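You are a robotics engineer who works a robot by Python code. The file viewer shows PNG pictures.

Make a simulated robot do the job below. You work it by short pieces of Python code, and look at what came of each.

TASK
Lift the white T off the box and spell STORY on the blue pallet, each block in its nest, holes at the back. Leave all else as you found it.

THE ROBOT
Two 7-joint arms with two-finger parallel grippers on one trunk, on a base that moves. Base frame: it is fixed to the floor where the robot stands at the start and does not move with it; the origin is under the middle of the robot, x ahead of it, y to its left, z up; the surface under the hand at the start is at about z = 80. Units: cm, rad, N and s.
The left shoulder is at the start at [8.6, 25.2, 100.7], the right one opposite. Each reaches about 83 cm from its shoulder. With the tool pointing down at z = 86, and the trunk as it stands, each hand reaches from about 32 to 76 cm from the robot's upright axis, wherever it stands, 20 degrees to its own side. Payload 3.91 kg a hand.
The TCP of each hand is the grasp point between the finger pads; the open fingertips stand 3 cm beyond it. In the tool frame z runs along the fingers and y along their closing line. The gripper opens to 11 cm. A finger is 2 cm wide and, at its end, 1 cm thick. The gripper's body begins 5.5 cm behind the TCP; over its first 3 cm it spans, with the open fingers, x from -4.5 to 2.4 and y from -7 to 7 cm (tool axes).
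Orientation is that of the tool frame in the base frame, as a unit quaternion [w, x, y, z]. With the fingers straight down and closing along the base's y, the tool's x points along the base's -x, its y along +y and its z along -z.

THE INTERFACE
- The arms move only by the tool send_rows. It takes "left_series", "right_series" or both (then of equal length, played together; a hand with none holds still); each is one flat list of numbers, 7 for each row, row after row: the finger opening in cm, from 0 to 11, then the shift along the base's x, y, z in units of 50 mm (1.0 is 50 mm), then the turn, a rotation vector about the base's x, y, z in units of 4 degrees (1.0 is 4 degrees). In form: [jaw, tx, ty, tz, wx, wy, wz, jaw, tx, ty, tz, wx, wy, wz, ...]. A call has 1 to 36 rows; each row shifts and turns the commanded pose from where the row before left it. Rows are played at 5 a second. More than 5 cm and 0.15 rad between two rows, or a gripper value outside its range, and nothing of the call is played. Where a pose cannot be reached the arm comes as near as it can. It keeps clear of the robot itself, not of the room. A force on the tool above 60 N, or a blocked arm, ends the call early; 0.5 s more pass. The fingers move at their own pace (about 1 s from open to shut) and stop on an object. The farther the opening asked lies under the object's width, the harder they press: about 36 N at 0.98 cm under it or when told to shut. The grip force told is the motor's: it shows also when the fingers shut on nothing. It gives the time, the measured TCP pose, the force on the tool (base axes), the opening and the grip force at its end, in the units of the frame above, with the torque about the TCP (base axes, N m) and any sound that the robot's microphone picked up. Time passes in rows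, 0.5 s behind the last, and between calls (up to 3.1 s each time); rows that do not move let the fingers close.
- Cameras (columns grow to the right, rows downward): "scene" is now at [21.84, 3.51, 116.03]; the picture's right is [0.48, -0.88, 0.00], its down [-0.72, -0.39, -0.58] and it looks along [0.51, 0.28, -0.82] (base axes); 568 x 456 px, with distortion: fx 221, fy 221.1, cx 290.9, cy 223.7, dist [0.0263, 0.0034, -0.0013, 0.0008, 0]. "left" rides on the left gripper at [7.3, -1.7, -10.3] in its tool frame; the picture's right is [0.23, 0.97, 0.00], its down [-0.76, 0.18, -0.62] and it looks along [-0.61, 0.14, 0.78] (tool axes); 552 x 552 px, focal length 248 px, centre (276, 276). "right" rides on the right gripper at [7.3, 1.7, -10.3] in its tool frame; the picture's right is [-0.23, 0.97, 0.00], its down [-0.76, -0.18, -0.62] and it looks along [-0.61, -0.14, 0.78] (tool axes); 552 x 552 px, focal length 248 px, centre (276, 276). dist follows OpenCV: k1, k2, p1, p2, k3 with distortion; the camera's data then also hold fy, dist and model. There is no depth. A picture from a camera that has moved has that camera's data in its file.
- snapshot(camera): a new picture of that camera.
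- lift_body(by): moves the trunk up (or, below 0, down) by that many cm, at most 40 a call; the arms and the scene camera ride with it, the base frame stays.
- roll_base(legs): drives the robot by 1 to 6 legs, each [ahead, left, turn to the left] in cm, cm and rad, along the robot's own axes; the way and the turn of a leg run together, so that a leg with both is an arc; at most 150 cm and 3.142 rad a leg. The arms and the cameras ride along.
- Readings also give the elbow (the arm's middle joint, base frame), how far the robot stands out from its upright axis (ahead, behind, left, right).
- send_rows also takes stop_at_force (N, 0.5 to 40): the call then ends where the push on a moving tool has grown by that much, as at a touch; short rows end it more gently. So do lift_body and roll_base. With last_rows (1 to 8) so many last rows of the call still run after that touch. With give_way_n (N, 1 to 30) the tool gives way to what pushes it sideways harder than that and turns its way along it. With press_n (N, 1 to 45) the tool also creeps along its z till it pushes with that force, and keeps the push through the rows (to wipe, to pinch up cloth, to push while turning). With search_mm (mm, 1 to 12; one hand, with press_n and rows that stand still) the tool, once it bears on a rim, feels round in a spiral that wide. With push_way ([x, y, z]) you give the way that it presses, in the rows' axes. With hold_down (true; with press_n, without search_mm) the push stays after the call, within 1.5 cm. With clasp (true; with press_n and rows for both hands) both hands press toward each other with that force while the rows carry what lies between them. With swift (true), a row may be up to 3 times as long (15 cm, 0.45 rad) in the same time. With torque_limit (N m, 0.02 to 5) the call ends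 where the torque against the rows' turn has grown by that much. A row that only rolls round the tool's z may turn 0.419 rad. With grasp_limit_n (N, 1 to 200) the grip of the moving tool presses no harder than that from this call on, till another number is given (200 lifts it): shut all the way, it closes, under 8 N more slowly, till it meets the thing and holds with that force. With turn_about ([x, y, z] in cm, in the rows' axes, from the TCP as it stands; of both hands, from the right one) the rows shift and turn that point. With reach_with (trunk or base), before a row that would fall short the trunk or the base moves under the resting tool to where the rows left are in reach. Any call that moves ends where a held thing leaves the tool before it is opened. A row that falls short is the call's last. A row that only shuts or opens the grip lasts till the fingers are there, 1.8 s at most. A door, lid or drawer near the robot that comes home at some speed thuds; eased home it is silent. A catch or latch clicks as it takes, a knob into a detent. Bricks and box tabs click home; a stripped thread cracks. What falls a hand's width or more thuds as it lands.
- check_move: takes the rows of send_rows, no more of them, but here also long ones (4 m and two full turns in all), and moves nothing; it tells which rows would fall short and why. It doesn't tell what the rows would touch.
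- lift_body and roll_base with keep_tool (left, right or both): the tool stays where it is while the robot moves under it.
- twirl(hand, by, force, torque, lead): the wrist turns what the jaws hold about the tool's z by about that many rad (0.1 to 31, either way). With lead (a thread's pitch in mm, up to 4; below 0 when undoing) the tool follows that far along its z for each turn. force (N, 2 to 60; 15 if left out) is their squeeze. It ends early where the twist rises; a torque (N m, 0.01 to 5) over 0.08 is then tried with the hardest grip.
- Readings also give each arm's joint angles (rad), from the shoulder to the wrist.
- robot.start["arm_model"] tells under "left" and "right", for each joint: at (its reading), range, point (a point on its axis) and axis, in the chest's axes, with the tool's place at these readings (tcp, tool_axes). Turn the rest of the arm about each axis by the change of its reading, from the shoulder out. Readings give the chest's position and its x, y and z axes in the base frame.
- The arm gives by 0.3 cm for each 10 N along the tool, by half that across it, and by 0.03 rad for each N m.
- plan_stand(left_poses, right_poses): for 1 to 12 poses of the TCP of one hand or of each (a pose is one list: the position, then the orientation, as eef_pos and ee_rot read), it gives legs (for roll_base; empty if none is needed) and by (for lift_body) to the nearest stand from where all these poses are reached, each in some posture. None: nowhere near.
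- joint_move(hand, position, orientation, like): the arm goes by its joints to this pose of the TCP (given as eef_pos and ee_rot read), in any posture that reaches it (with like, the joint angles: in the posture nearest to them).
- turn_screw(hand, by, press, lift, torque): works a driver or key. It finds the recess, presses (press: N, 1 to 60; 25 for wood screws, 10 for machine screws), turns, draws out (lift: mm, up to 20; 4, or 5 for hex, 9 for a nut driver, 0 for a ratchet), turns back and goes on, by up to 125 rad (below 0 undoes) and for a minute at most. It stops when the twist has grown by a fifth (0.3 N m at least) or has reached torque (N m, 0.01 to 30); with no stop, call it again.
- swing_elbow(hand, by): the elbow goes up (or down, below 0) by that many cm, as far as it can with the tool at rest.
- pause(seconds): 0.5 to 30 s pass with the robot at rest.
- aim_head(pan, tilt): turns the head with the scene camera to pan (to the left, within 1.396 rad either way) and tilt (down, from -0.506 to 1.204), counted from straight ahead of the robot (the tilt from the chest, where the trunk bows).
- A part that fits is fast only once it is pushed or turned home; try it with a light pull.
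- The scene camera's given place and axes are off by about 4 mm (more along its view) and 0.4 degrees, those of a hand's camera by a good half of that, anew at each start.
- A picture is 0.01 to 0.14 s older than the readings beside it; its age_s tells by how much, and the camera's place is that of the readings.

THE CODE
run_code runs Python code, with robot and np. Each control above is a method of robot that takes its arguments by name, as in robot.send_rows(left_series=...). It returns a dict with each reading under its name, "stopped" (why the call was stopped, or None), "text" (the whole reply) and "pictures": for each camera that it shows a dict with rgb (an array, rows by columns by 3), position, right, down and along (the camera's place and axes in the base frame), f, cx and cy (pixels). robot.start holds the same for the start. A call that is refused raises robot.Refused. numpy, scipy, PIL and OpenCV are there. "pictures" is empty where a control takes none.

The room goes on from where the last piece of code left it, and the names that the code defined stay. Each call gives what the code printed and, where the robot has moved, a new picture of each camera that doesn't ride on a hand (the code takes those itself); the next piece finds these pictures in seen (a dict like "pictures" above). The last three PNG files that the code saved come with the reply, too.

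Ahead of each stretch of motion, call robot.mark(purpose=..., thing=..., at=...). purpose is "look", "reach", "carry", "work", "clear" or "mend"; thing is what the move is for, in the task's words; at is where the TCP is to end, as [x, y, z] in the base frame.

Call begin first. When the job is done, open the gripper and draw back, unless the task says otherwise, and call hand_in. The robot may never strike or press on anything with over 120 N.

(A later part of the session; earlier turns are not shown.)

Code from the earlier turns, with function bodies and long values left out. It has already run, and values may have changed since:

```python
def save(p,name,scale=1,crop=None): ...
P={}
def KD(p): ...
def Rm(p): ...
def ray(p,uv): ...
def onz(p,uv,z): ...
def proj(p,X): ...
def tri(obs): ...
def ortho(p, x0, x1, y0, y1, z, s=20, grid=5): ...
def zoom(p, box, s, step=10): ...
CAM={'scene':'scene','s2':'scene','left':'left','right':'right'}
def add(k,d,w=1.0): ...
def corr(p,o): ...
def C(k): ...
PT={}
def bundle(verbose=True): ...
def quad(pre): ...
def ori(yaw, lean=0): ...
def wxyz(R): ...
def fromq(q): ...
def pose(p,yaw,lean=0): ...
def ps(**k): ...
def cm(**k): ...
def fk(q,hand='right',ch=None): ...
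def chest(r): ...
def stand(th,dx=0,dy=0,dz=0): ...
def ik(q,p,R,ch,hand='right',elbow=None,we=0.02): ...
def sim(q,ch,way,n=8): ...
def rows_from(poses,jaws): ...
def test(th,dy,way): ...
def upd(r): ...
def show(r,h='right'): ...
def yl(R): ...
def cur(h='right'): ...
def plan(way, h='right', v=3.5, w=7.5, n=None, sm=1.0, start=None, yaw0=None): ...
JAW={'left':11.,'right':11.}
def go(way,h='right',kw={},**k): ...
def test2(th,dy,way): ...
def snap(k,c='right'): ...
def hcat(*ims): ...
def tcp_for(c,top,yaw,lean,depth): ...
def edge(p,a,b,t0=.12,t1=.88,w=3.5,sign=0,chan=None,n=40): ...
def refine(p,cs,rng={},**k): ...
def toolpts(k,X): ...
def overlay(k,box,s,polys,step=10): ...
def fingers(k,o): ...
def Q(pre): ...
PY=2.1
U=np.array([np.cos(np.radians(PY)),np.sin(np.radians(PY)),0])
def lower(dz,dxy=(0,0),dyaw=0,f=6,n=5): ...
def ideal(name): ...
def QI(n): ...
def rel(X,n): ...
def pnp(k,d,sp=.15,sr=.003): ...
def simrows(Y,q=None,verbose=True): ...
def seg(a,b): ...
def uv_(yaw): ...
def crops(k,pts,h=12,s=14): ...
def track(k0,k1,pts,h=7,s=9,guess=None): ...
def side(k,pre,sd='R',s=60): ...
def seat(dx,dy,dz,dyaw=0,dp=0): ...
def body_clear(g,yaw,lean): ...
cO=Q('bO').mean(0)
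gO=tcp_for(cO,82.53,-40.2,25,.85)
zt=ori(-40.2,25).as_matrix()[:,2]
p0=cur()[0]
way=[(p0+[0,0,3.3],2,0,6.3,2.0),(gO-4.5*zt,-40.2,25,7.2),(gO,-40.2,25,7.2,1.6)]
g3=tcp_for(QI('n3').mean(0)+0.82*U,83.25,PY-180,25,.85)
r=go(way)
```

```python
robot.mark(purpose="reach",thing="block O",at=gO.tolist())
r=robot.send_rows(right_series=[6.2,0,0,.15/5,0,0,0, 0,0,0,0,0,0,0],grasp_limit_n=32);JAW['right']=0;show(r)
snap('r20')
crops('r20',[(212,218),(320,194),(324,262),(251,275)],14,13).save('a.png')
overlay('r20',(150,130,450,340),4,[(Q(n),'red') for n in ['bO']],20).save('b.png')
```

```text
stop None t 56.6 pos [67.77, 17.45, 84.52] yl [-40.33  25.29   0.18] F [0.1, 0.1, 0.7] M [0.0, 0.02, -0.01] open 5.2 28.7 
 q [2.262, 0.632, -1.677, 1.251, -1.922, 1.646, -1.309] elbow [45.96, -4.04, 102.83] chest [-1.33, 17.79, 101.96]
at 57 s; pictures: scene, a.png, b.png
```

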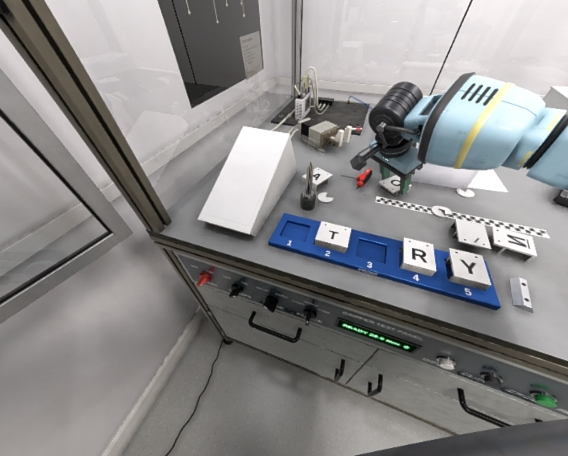

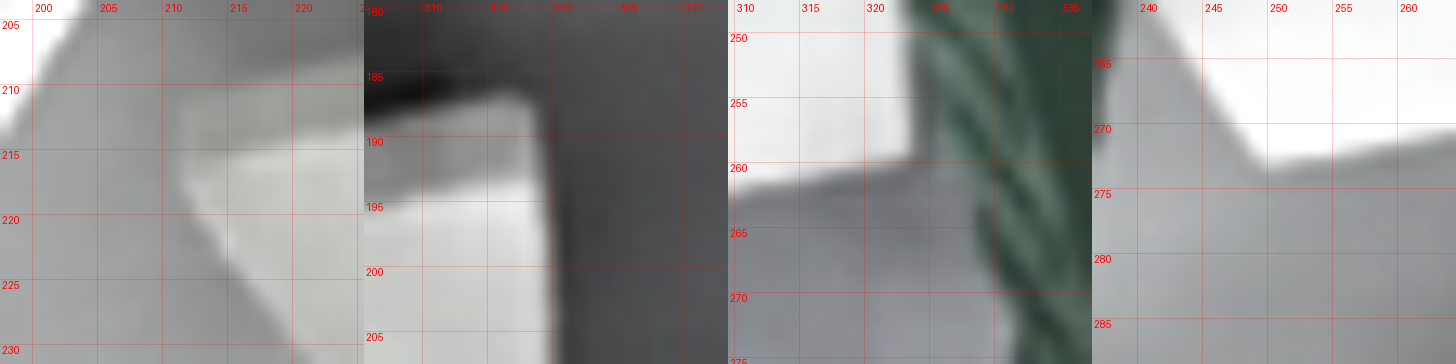

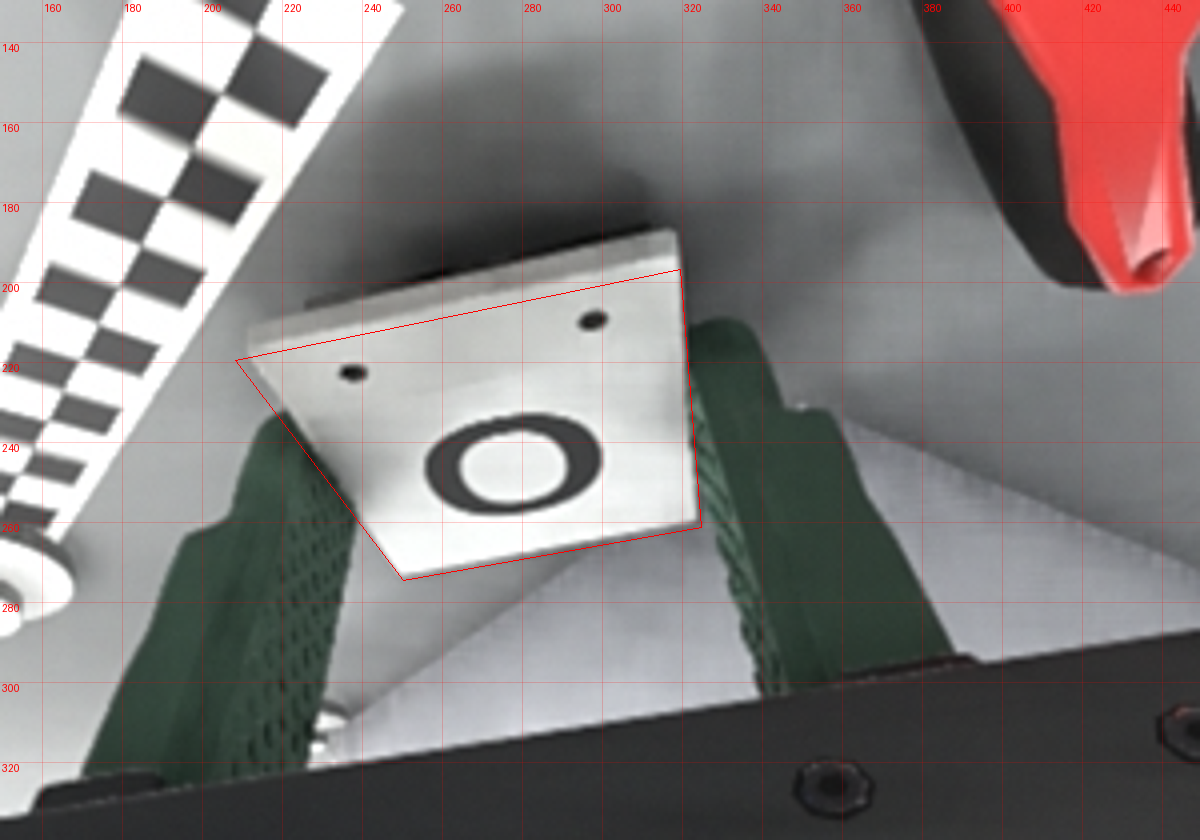

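```python
topO=np.array([(249.5,273.6),(211.2,217),(319.3,192.7),(324,259.8)])
X=onz(C('r20'),topO,82.55);p0=cur()[0];d=X-p0
print(np.c_[d@uv_(139.67),d@uv_(229.67)])
off=(d@uv_(139.67)).mean()
gp=QI('n3').mean(0)+(0.83-off)*U;gp[2]=84.45+0.72;print(gp)
way=[(p0+[-1,.8,3.5],-40.3,25.3,0,2.2),((57,15,90),-110,25.3,0),(gp+[.3,-.2,4.2],PY-180,25.3,0),(gp+[0,0,1.15],PY-180,25.3,0,1.4)]
rows,Y=plan(way);print(len(Y))
cam=np.array([y[:3]+ori(y[3],y[4]).apply([8.2,1.9,-11.5]) for y in Y]);print('cam-spike',np.linalg.norm(cam-[54.6,36.06,92.4],axis=1).min())
robot.mark(purpose="carry",thing="block O",at=gp.tolist())
r=go(way)
snap('r21');snap('s18','scene')
overlay('r21',(50,100,520,340),3,[(QI(n),'red') for n in ['n2','n3','n4']],20).save('a.png')
overlay('s18',(300,200,450,300),8,[(QI(n),'red') for n in ['n3']]).save('b.png')
```

```text
[[-4.1   2.68]
 [ 2.37  2.62]
 [ 2.39 -2.62]
 [-4.09 -2.65]]
[46.47 19.5  85.17]
26
cam-spike 9.117625407176442
stop None t 62.0 pos [46.44, 19.47, 86.21] yl [-177.65   25.17   -0.52] F [-0.2, 0.5, 0.3] M [-0.01, 0.02, 0.0] open 5.2 28.9 
 q [2.543, 0.763, -2.0, 1.649, -0.902, 1.506, 1.237] elbow [44.34, -9.07, 108.54] chest [-1.44, 17.75, 101.83]
at 62 s; pictures: scene, a.png, b.png
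```

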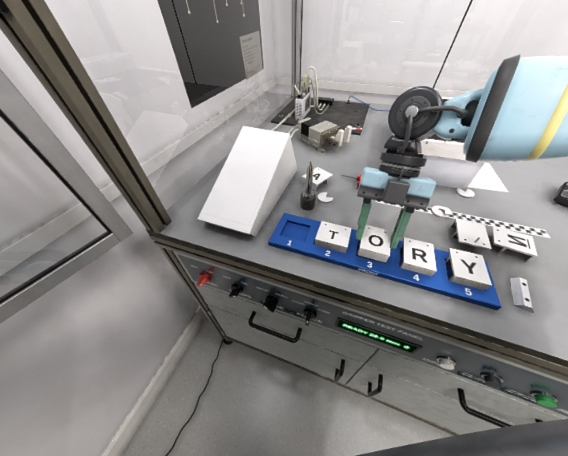

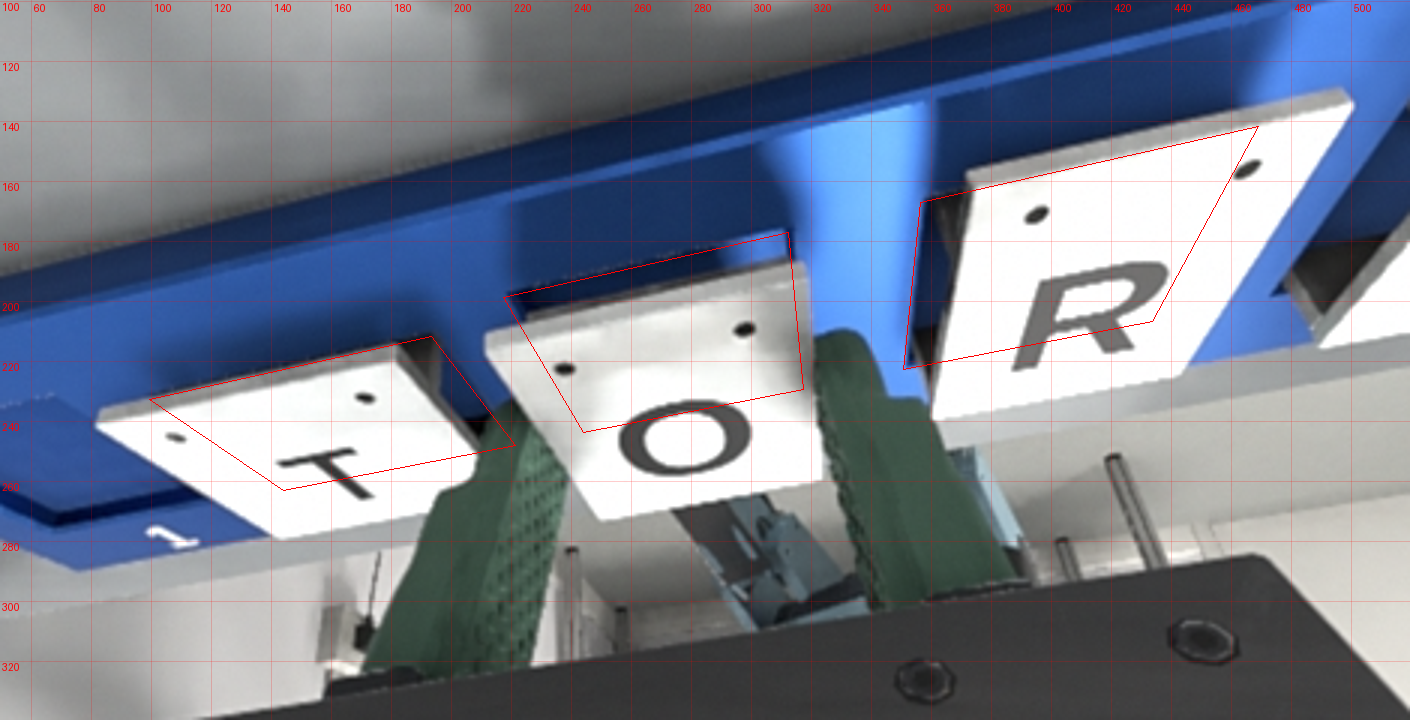

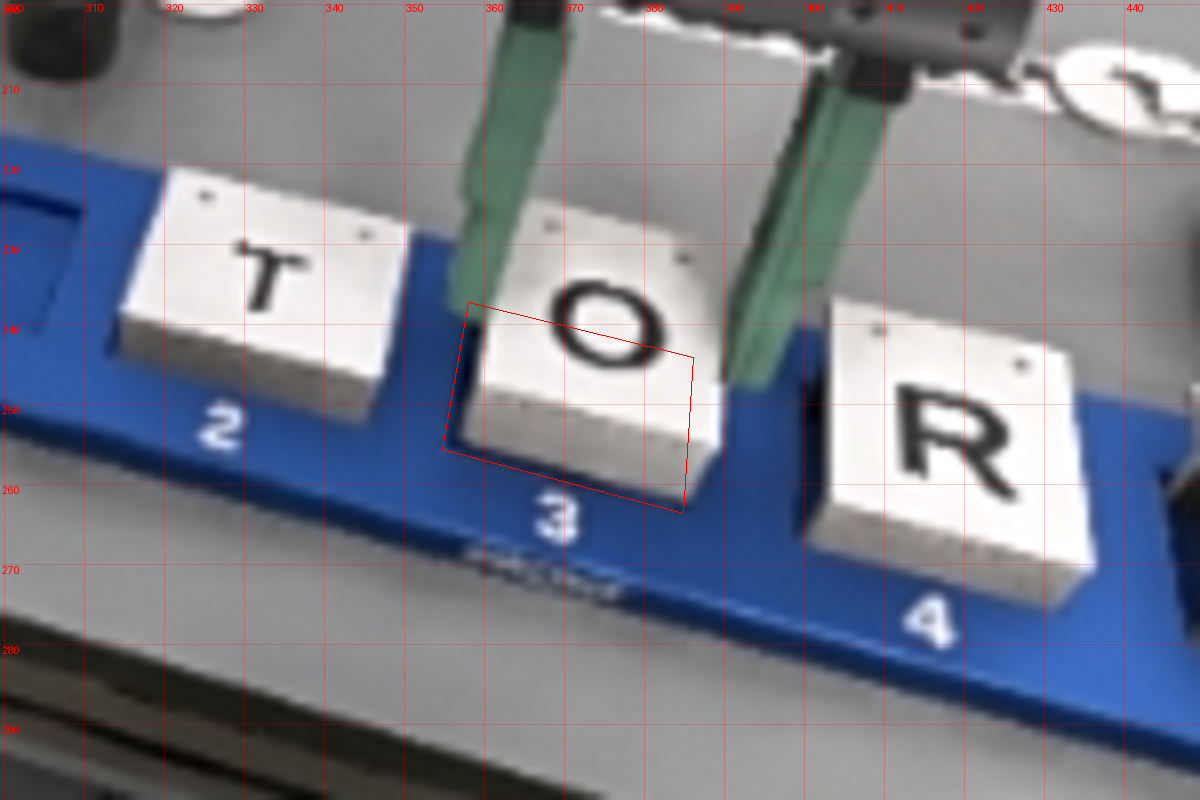

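```python
def gam(k,g=.55):
    P[k+'g']=dict(P[k]);P[k+'g']['rgb']=(255*(P[k]['rgb']/255.)**g).astype(np.uint8);CAM[k+'g']=CAM[k];return k+'g'
crops(gam('r21'),[(192,212),(220,205),(314,184),(358,165),(250,273),(324,260),(360,238),(444,224)],14,13).save('a.png')
zoom(P['s18'],(345,218,445,280),14,5).save('b.png')
```

```text
at 62 s; pictures: a.png, b.png
```

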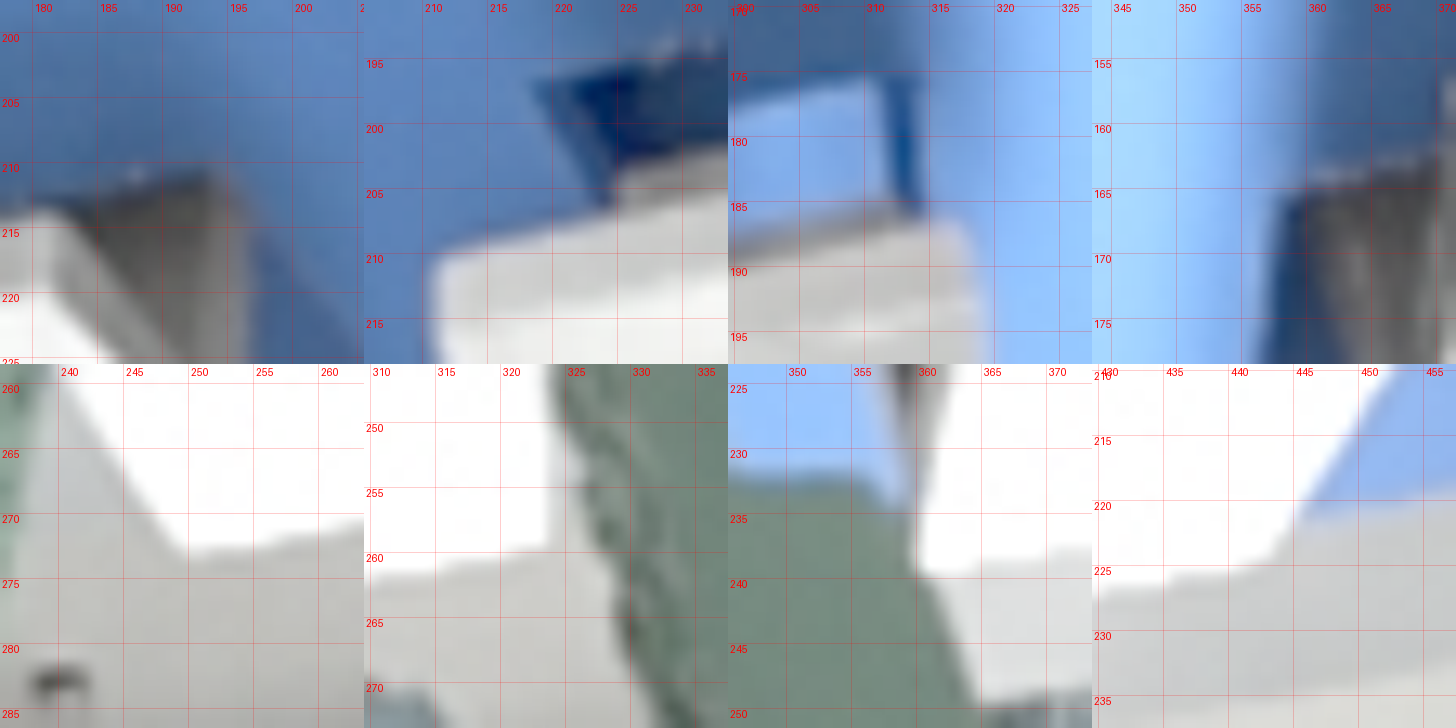

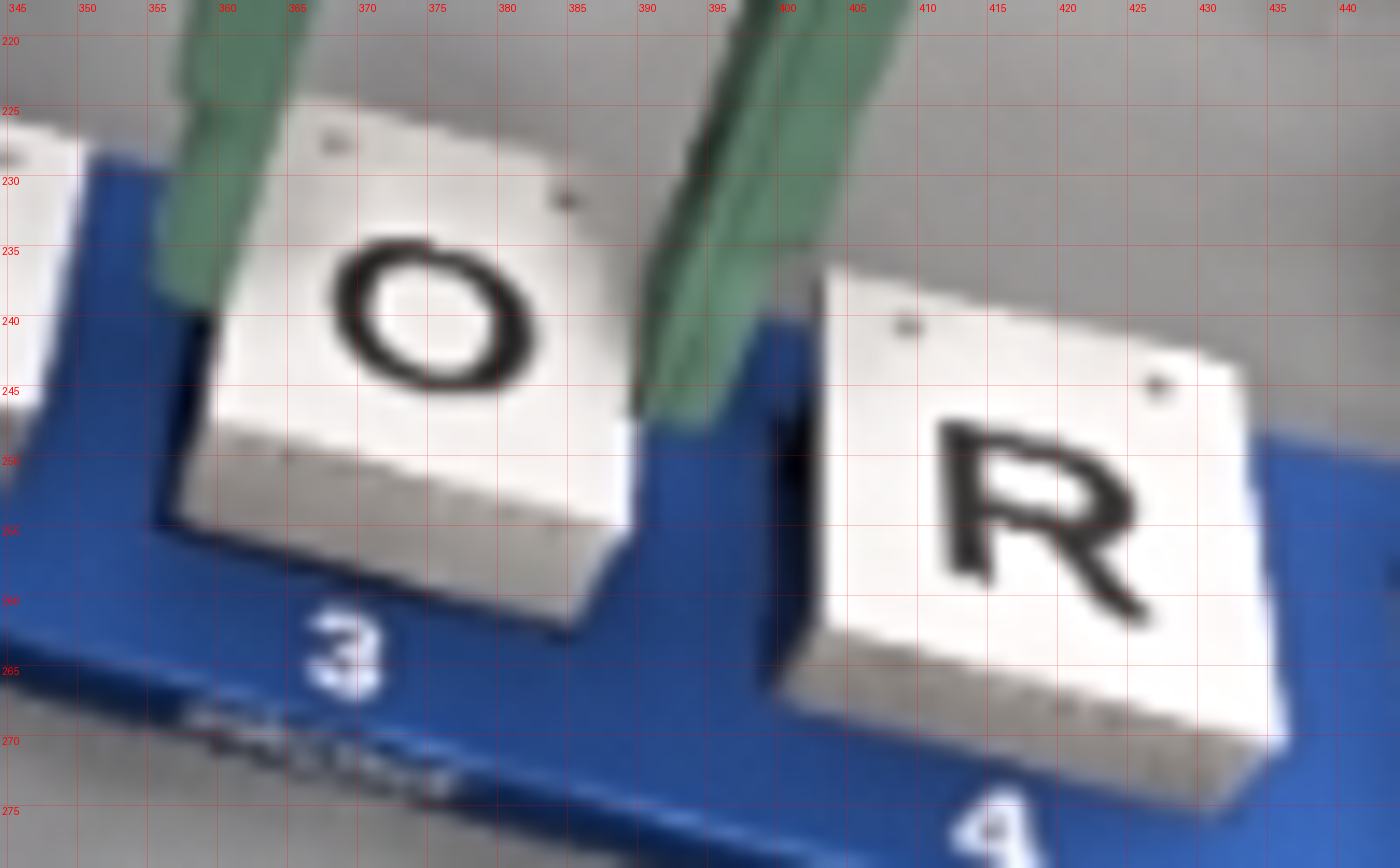

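```python
def blob(k,uv,r=7):
    g=P[k]['rgb'].astype(float).mean(2);u,v=int(round(uv[0])),int(round(uv[1]))
    w=g[v-r:v+r+1,u-r:u+r+1];m=np.clip(np.median(w)*.85-w,0,None);yy,xx=np.mgrid[-r:r+1,-r:r+1]
    return np.array([u+(m*xx).sum()/m.sum(),v+(m*yy).sum()/m.sum()])
cc=pnp('r21',dict(n2BR=(194.5,210),n3BL=(218,196.8),n3BR=(314,174.8),n4BL=(357.5,165.2)))
print('cam',rel(cc['position'],'n3'))
S=C('s18')
for nm,a,b in [('FL',topO[0],(359.3,247.4)),('FR',topO[3],(389.7,255.4)),('hL',blob('r21',(238,222.5),5),(368.5,227.7)),('hR',blob('r21',(297.5,209.5),5),(384.8,231.8))]:
    X,e=tri([(cc,a),(S,b)]);print('O',nm,rel(X,'n3'),e)
for nm,a,b in [('FL',(359.7,240),(403.2,262)),('FR',(443.3,224.3),(436.7,271)),('hL',blob('r21',(395,171),6),(409.3,240.8)),('hR',blob('r21',(465,156),6),(427.2,245))]:
    X,e=tri([(cc,a),(S,b)]);print('R',nm,rel(X,'n4'),e)
for z in [84.2,84.3,84.4]:
    print(z,rel(onz(cc,topO,z),'n3')[:,:2].ravel(),'rib',rel(onz(cc,[(224.8,204),(312.5,184.3)],z-2.2),'n3')[:,:2].ravel(),'front',rel(onz(S,[(357,254.3),(385.3,262.2)],z-2.2),'n3')[:,:2].ravel())
```

```text
pnp [-0.06  0.09  0.02] [0.03 0.01 0.  ] res [-0.2  0.   0.3 -0.1 -0.5  0.3  0.3 -0.2]
cam [[12.78 -1.83 92.43]]
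O FL [[-2.51  2.54 84.34]] [array([ 0.3, -0. ]), array([-0.1, -0. ])]
O FR [[-2.52 -2.8  84.29]] [array([0.6, 0. ]), array([-0.2, -0. ])]
O hL [[ 3.17  1.42 84.36]] [array([-0.,  0.]), array([0., 0.])]
O hR [[ 3.14 -1.69 84.3 ]] [array([ 0.6, -0. ]), array([-0.2, -0. ])]
R FL [[-2.41  2.6  83.32]] [array([0.5, 0. ]), array([-0.2, -0. ])]
R FR [[-2.46 -2.79 83.28]] [array([0.9, 0.1]), array([-0.3,  0.1])]
R hL [[ 3.23  1.48 83.32]] [array([0.8, 0. ]), array([-0.2,  0. ])]
R hR [[ 3.2  -1.65 83.32]] [array([1.9, 0.1]), array([-0.4,  0.1])]
84.2 [-2.77  2.64  3.79  2.57  3.86 -2.76 -2.67 -2.77] rib [ 2.22  2.51  2.24 -2.67] front [-2.35  2.48 -2.44 -2.75]
84.3 [-2.58  2.58  3.9   2.52  3.97 -2.75 -2.48 -2.76] rib [ 2.32  2.47  2.34 -2.66] front [-2.43  2.49 -2.52 -2.73]
84.4 [-2.4   2.53  4.01  2.46  4.08 -2.74 -2.3  -2.75] rib [ 2.42  2.43  2.44 -2.65] front [-2.51  2.5  -2.61 -2.7 ]
at 62 s; pictures: none, as the robot has not moved
```

```python
robot.mark(purpose="carry",thing="block O",at=[46.5,19.56,85.2])
r=seat(0.06,0.09,1.25)
snap('r22');snap('s19','scene')
overlay('r22',(50,100,520,340),3,[],20).save('a.png')
overlay('s19',(300,200,450,300),8,[]).save('b.png')
```

```text
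stop None t 63.3 pos [46.55, 19.44, 85.19] yl [-177.48   25.43   -0.22] F [-1.5, 0.5, 5.1] M [-0.08, 0.18, -0.01] open 5.2 28.4 
 q [2.522, 0.757, -2.002, 1.642, -0.913, 1.494, 1.23] elbow [44.31, -9.21, 108.09] chest [-1.46, 17.75, 101.84]
at 63 s; pictures: scene, a.png, b.png
```

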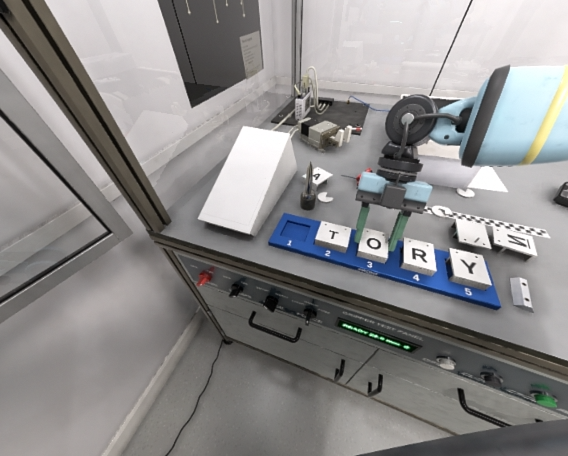

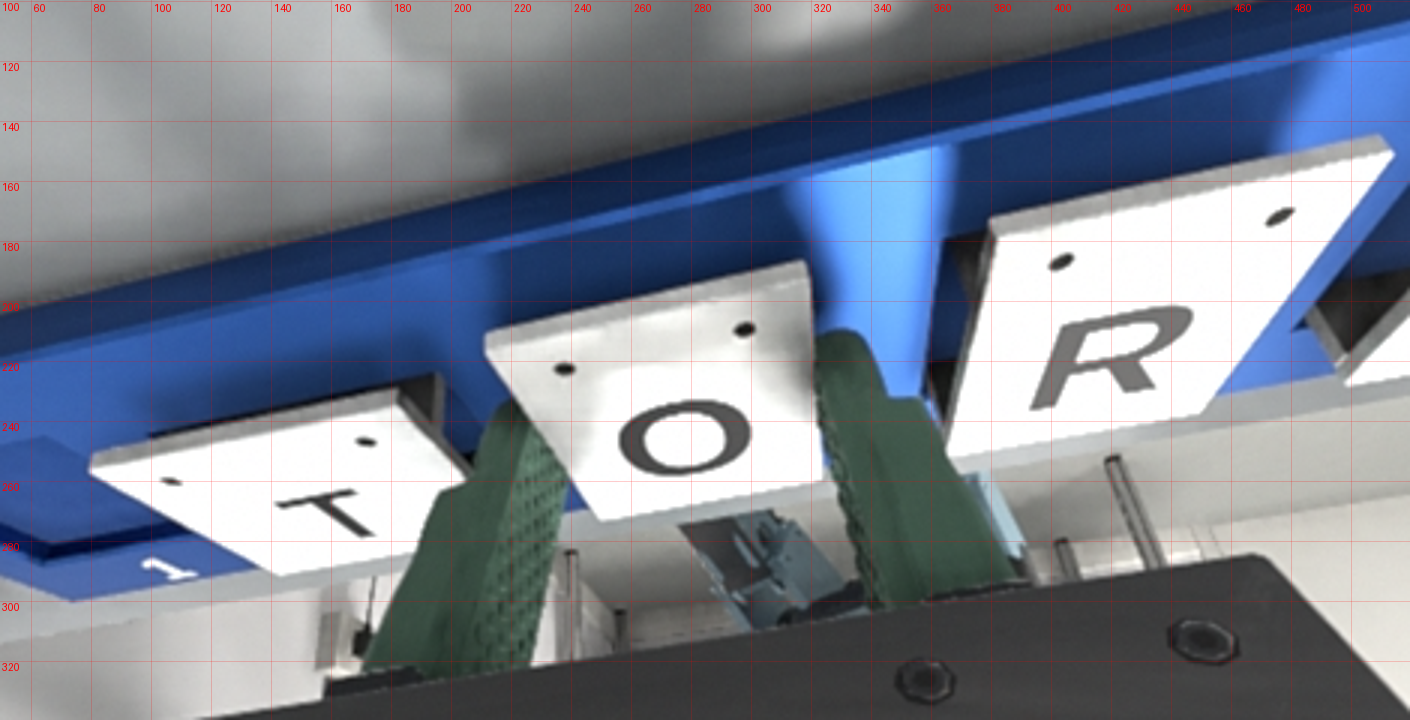

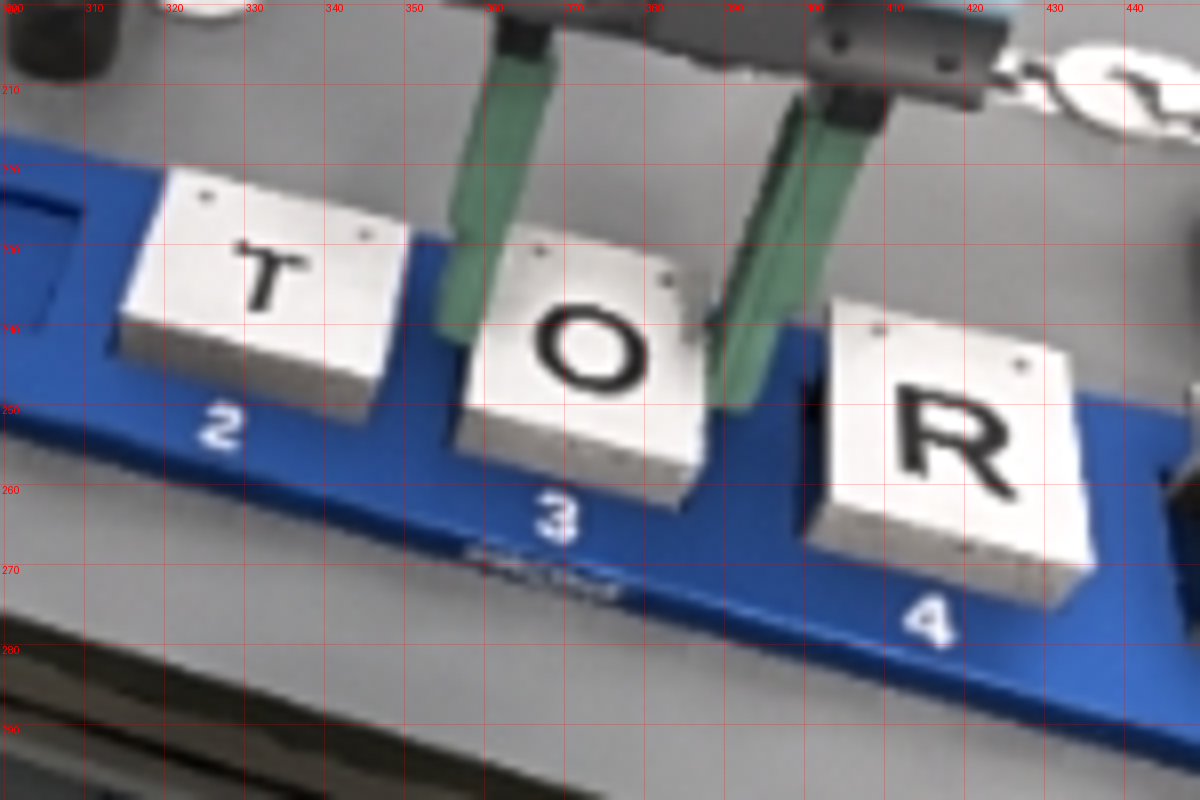

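```python
cr=np.array([-0.23,0.97,0.]);cd=np.array([-0.76,-0.18,-0.62]);ca=np.array([-0.61,-0.14,0.78]);co=np.array([7.3,1.7,-10.3])
face=lambda t,h=1.5: np.array([co+t*ca+h*a*cr+h*b*cd for a,b in [(1,1),(1,-1),(-1,-1),(-1,1)]])
hcat(overlay('s17',(330,130,410,200),7,[(toolpts('s17',face(t)),'red') for t in (0,-3)],0),overlay('s6',(285,140,365,210),7,[(toolpts('s6',face(t)),'red') for t in (0,-3)],0)).save('a.png')
cube=np.array([co+t*ca+a*cr+b*cd for t in np.linspace(0,-3,5) for a in np.linspace(-1.5,1.5,5) for b in np.linspace(-1.5,1.5,5)])
cS=Q('bS').mean(0);p0=cur()[0];JAW['right']=6.1
for lean in [0,-8]:
    gS=tcp_for(cS-0.6*uv_(101.8),82.55,-78.2,lean,1.08)
    g1=tcp_for(QI('n1').mean(0)+0.23*U,83.3,PY-180,lean,1.08)
    print(lean,gS,g1,'spike',np.linalg.norm(g1+ori(PY-180,lean).apply(cube)-[54.6,36.06,92.45],axis=1).min())
    way=[(p0+[.5,0,3.5],-177.6,25,6.1,2.0),(gS+[-.3,.5,4.2],-78.2,lean,7.3),(gS,-78.2,lean,7.3,1.6)]
    rows,Y=plan(way);simrows(Y);cm(right_series=rows)
o=ortho(C('s3'),59,72,-35,-22,82.55,40,0).rotate(-101.8);o.save('b.png')
```

```text
0 [ 65.7  -28.8   84.47] [44.42 35.44 85.22] spike 2.6728507596621753
err 0.00 q [ 2.67  1.44 -2.06  1.   -1.51  1.59 -1.7 ] elbow [ 34.84 -28.07 102.7 ] post dist 10.6
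every row is in reach
-8 [ 65.75 -29.08  84.44] [44.14 35.43 85.19] spike 4.53934208999154
err 0.00 q [ 2.61  1.4  -2.04  0.84 -1.35  1.61 -1.82] elbow [ 35.75 -27.21 102.84] post dist 10.4
every row is in reach
at 63 s; pictures: scene, a.png, b.png
```

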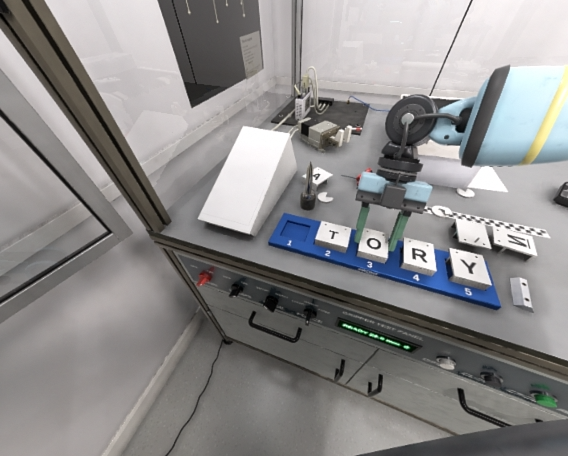

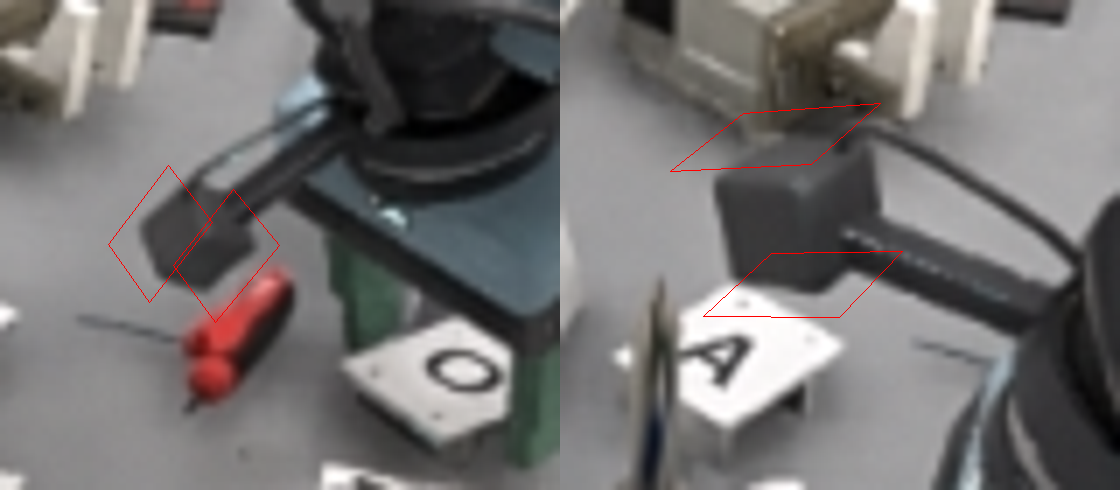

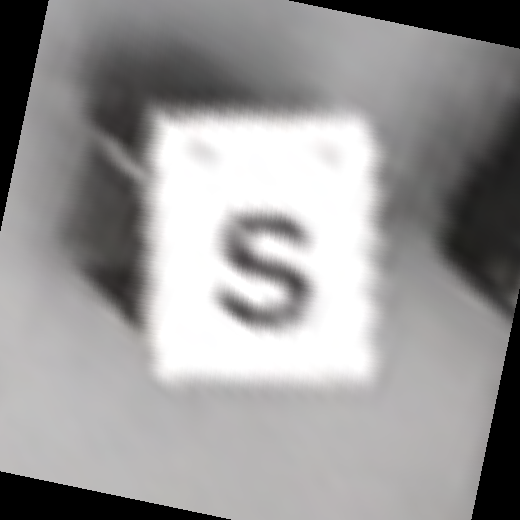

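```python
gS=tcp_for(cS-0.6*uv_(101.8),82.55,-78.2,0,1.1)
way=[(p0+[.5,0,3.5],-177.6,25,6.1,2.0),(gS+[-.3,.5,4.2],-78.2,0,7.3),(gS,-78.2,0,7.3,1.6)]
robot.mark(purpose="clear",thing="block O",at=(p0+[.5,0,3.5]).tolist())
r=robot.send_rows(right_series=[6.1,0,0,.15/5,0,0,0]);show(r)
robot.mark(purpose="reach",thing="block S",at=gS.tolist())
r=go(way)
snap('r23');snap('s20','scene')
overlay('r23',(150,130,450,340),4,[(Q(n),'red') for n in ['bS']],20).save('a.png')
overlay('s20',(260,155,540,325),5,[],0).save('b.png')
```

```text
stop None t 64.0 pos [46.49, 19.52, 84.96] yl [-177.58   25.42   -0.31] F [-0.7, -0.8, -0.3] M [-0.01, 0.02, 0.02] open 6.08 0.1 
 q [2.52, 0.757, -2.004, 1.644, -0.913, 1.492, 1.23] elbow [44.69, -9.08, 108.12] chest [-1.45, 17.75, 101.83]
stop None t 68.6 pos [65.79, -29.0, 84.44] yl [-78.55  -0.25  -0.06] F [-0.3, 0.0, -1.3] M [-0.04, 0.03, 0.0] open 7.31 0.0 
 q [2.534, 1.442, -1.899, 0.993, -1.539, 1.609, -1.703] elbow [35.1, -28.28, 101.97] chest [-1.45, 17.75, 101.87]
at 69 s; pictures: scene, a.png, b.png
```

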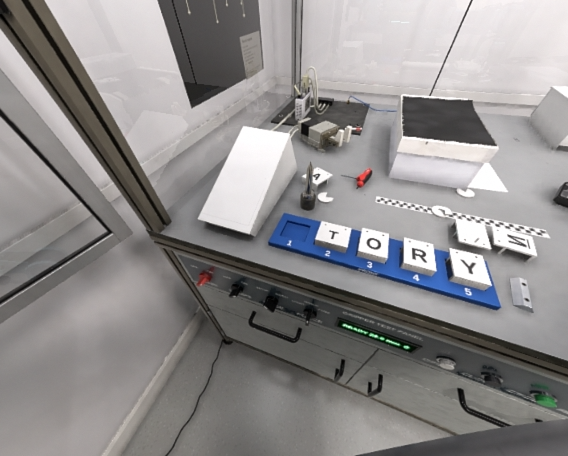

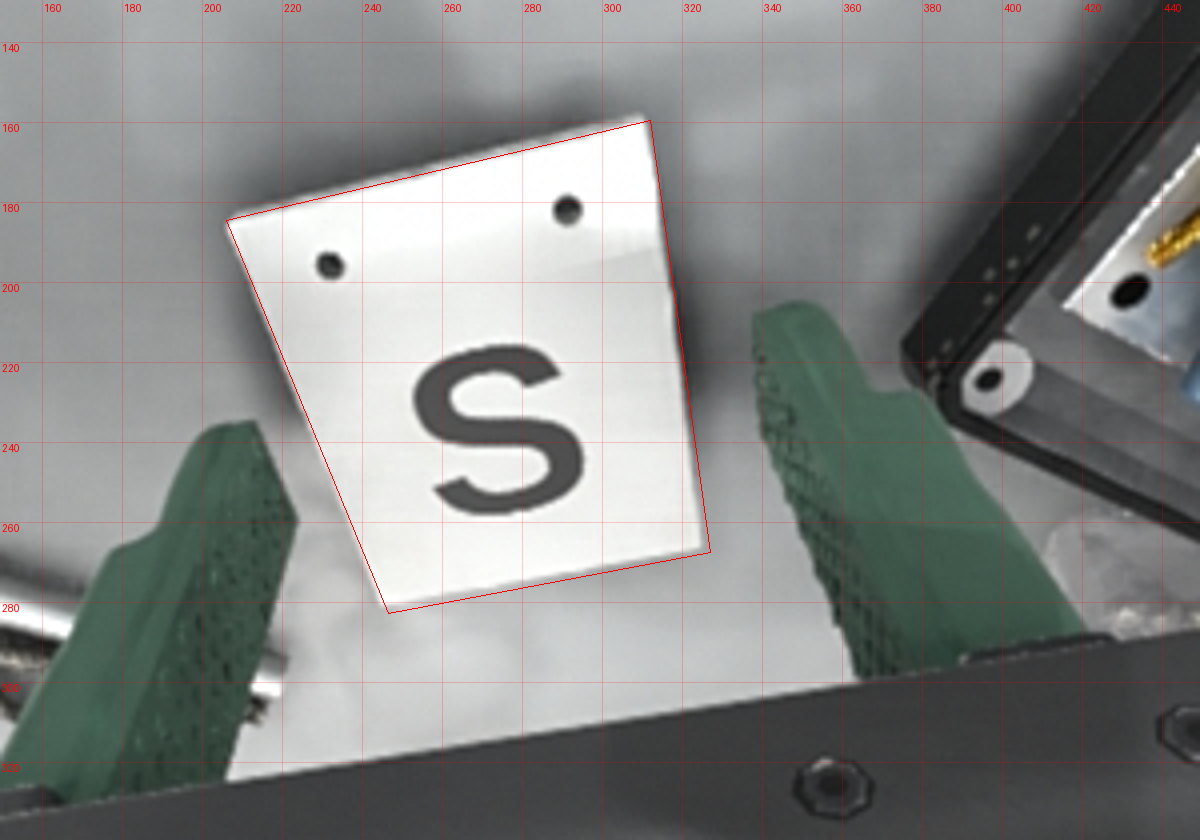

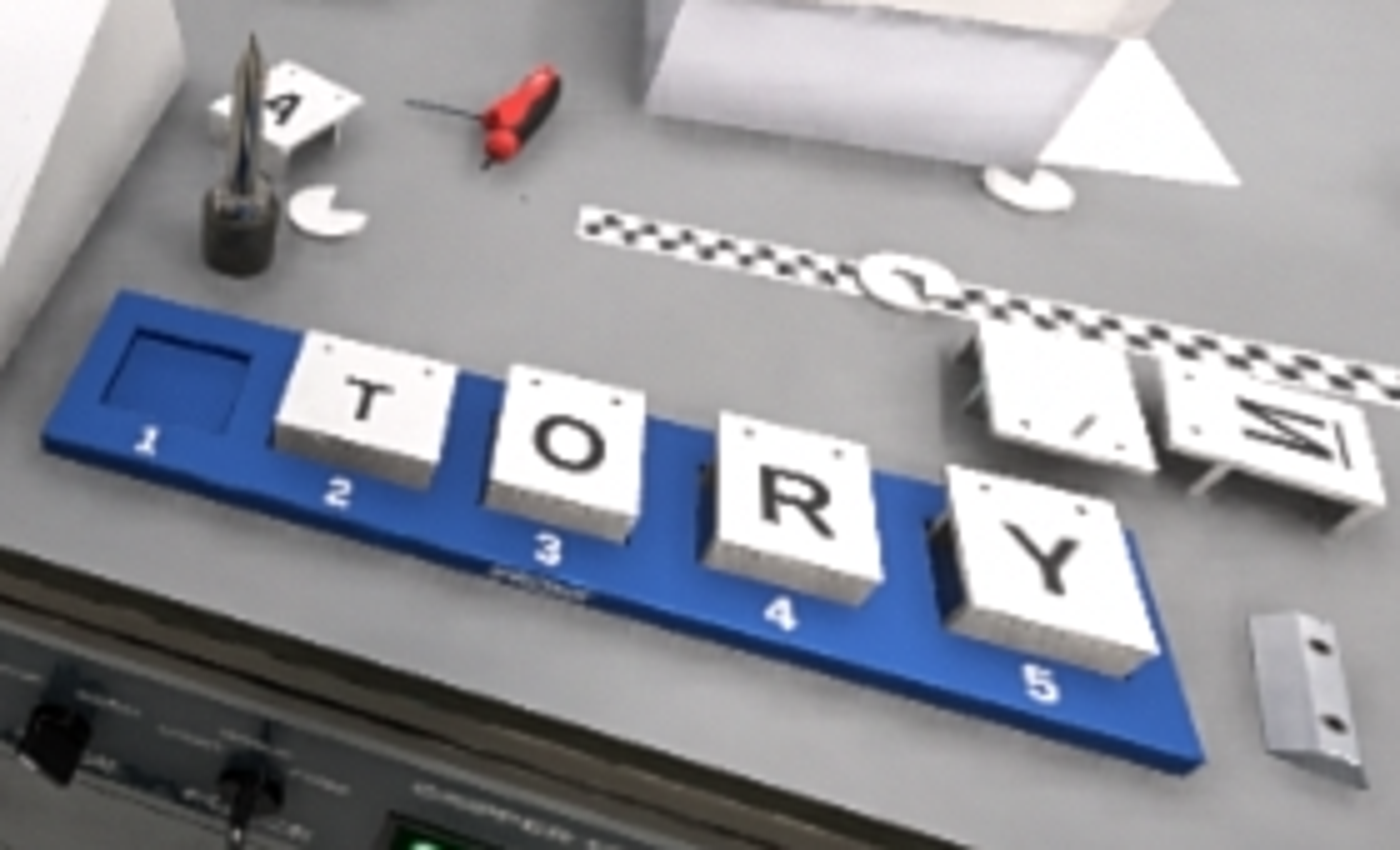

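```python
robot.mark(purpose="reach",thing="block S",at=gS.tolist())
r=robot.send_rows(right_series=[0,0,0,0,0,0,0],grasp_limit_n=32);JAW['right']=0;show(r)
assert 4.9<r['right_opening']<5.6
snap('r24')
topS=refine(P['r24'],[(207.5,185),(311.5,159.5),(326,266),(246.5,281.5)],rng={1:(.05,.35),3:(.65,.95)},w=3);print(topS)
X=onz(C('r24'),topS,82.55);p0=cur()[0];d=X-p0;yw=yl(cur()[1])[0]+180
print(np.c_[d@uv_(yw),d@uv_(yw+90)])
off=(d@uv_(yw))[2:].mean()
gp=QI('n1').mean(0)+(-2.38-off)*U;gp[2]=p0[2]+0.72;print(gp)
assert abs(gp[0]-44.3)<.5
way=[(p0+[0,.4,5],-78.5,0,0,2.2),((51,3,90),-132,0,0),(gp+[.1,-.4,4.2],PY-180,0,0),(gp+[0,0,1.15],PY-180,0,0,1.4)]
simrows(plan(way)[1])
robot.mark(purpose="carry",thing="block S",at=gp.tolist())
r=go(way)
snap('r25');snap('s21','scene')
overlay('r25',(110,60,520,340),3,[(QI(n),'red') for n in ['n1','n2','n3']]+[(Q('np'),'red')],20).save('a.png')
overlay('s21',(255,160,385,265),9,[(QI(n),'red') for n in ['n1']]).save('b.png')
```

```text
stop None t 69.9 pos [65.69, -28.94, 84.58] yl [-78.07  -0.23   0.11] F [-0.5, -0.6, -0.4] M [-0.03, -0.01, 0.0] open 5.2 32.1 
 q [2.536, 1.443, -1.895, 0.998, -1.541, 1.613, -1.707] elbow [34.97, -28.22, 102.24] chest [-1.45, 17.75, 101.87]
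[[207.78 184.69]
 [312.41 159.23]
 [325.71 266.97]
 [247.13 281.  ]]
[[ 4.15  2.64]
 [ 4.15 -2.59]
 [-2.27 -2.56]
 [-2.27  2.58]]
[44.09 35.43 85.3 ]
err 0.00 q [ 2.48  0.35 -1.83  1.54 -1.29  1.42  1.62] elbow [ 43.85   4.78 109.15] post dist 10.4
stop None t 75.3 pos [44.16, 35.49, 86.47] yl [-178.28   -0.      0.  ] F [-0.1, -0.8, -0.1] M [0.0, 0.02, -0.02] open 5.19 31.7 
 q [2.461, 0.347, -1.806, 1.531, -1.306, 1.447, 1.628] elbow [44.03, 4.73, 108.63] chest [-1.44, 17.75, 101.8]
at 75 s; pictures: scene, a.png, b.png
```

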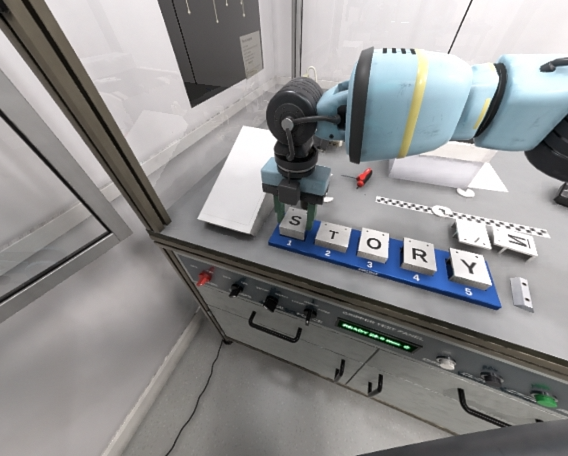

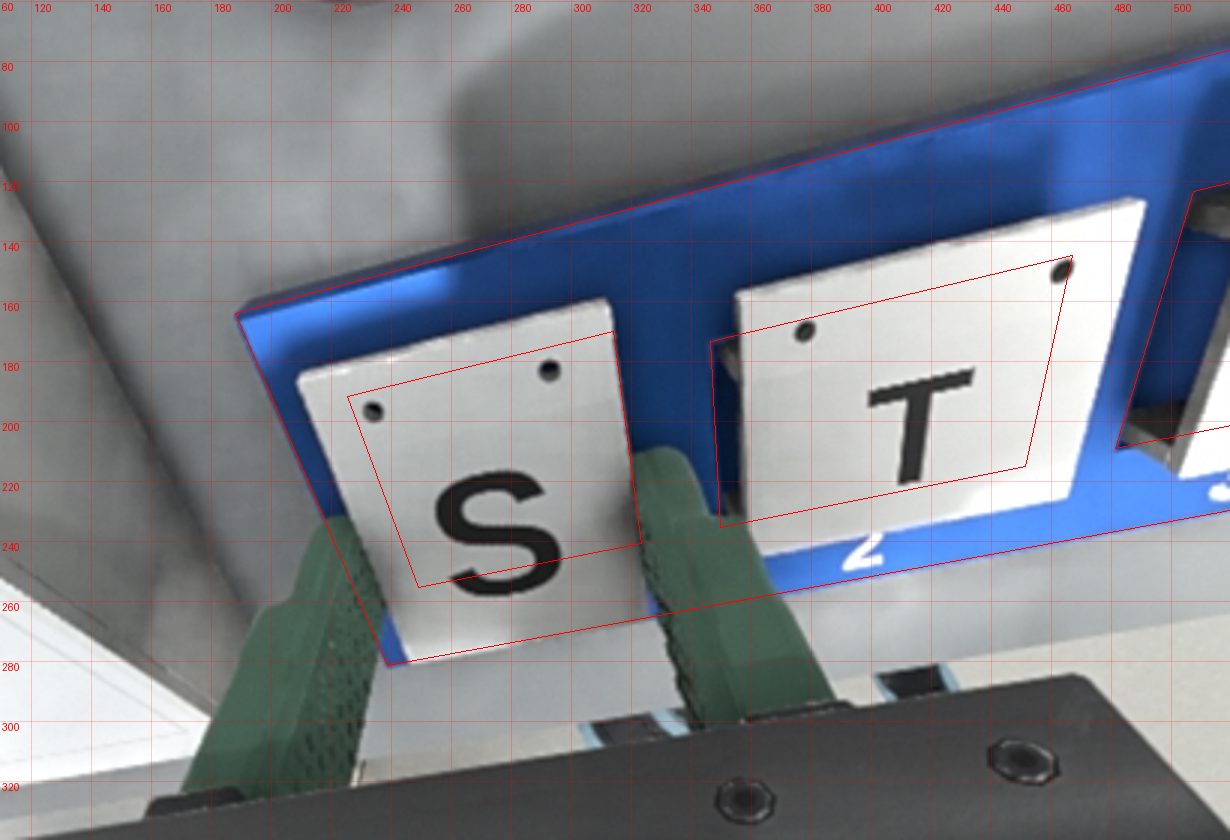

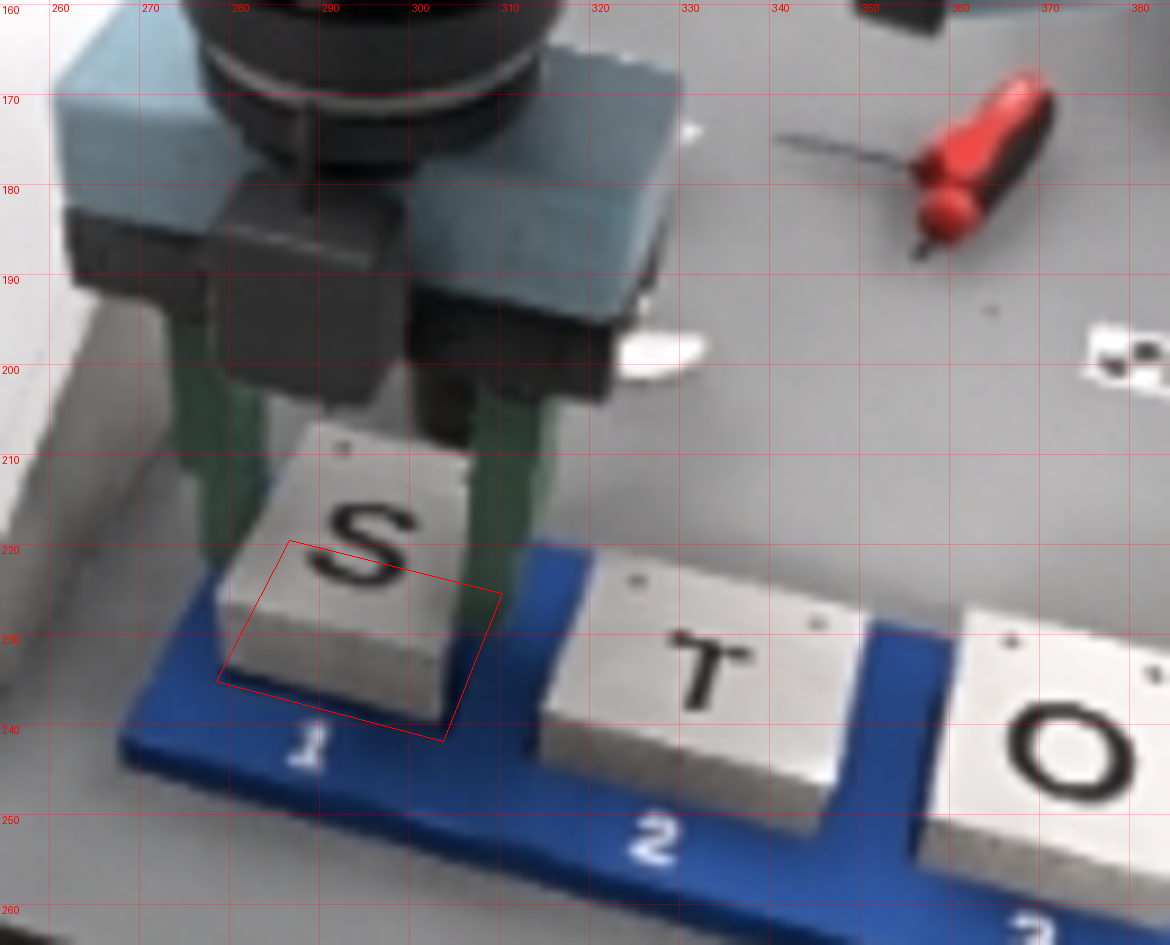

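```python
cc=C('r25');S=C('s21')
tS=refine(P['r25'],topS,rng={1:(.05,.35),3:(.55,.95)},w=2.5,chan=0);print(tS-topS)
for z in [84.35,84.45,84.55]:
    print(z,rel(onz(cc,topS,z),'n1')[:,:2].ravel(),'front',rel(onz(S,[(279.3,233.3),(303.5,239.7)],z-2.2),'n1')[:,:2].ravel())
for nm,a,b in [('FL',topS[3],(278.4,225.8)),('FR',topS[2],(304.5,232.2)),('hL',blob('r25',(234,196.5),7),(292.6,209.2))]:
    X,e=tri([(cc,a),(S,b)]);print('S',nm,rel(X,'n1'),e)
for nm,a,b in [('FR',(466,225.5),(347.3,246.6)),('BR',(491.7,127),(351,227.5)),('hL',blob('r25',(378,170),7),(325.3,224)),('hR',blob('r25',(463.5,150),7),(345.2,228.8))]:
    X,e=tri([(cc,a),(S,b)]);print('T',nm,rel(X,'n2'),e)
crops(gam('r25'),[(189,164),(346,174),(507,124),(482,207)],14,13).save('a.png')
print(proj(cc,[PT['npBL'],ideal('n2BL'),ideal('n3BL'),ideal('n3FL')]))
```

```text
[[-0.45 -0.36]
 [ 0.04 -0.85]
 [ 0.26 -2.94]
 [-0.72  1.23]]
84.35 [ 3.89  2.77  3.86 -2.57 -2.74 -2.5  -2.7   2.75] front [-2.39  2.66 -2.39 -2.67]
84.45 [ 3.91  2.73  3.89 -2.56 -2.66 -2.5  -2.62  2.72] front [-2.47  2.62 -2.47 -2.69]
84.55 [ 3.94  2.7   3.92 -2.55 -2.58 -2.49 -2.54  2.68] front [-2.55  2.59 -2.55 -2.71]
S FL [[-2.53  2.69 84.57]] [array([-0.2,  0.1]), array([0., 0.])]
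S FR [[-2.5  -2.64 84.6 ]] [array([ 2.5, -0.9]), array([-0.8, -0.1])]
S hL [[ 3.09  1.59 84.64]] [array([ 0.1, -0.1]), array([-0., -0.])]
T FR [[-1.99 -3.32 83.37]] [array([ 1.3, -0.4]), array([-0.3,  0.1])]
T BR [[ 3.36 -3.26 83.33]] [array([ 1. , -0.4]), array([-0.2,  0.1])]
T hL [[ 2.59  2.02 83.35]] [array([ 0.7, -0.3]), array([-0.2,  0. ])]
T hR [[ 2.59 -2.18 83.33]] [array([ 1. , -0.4]), array([-0.2,  0.1])]
[[188.09 163.87]
 [346.18 173.19]
 [507.42 123.44]
 [481.39 209.04]]
at 75 s; pictures: a.png
```

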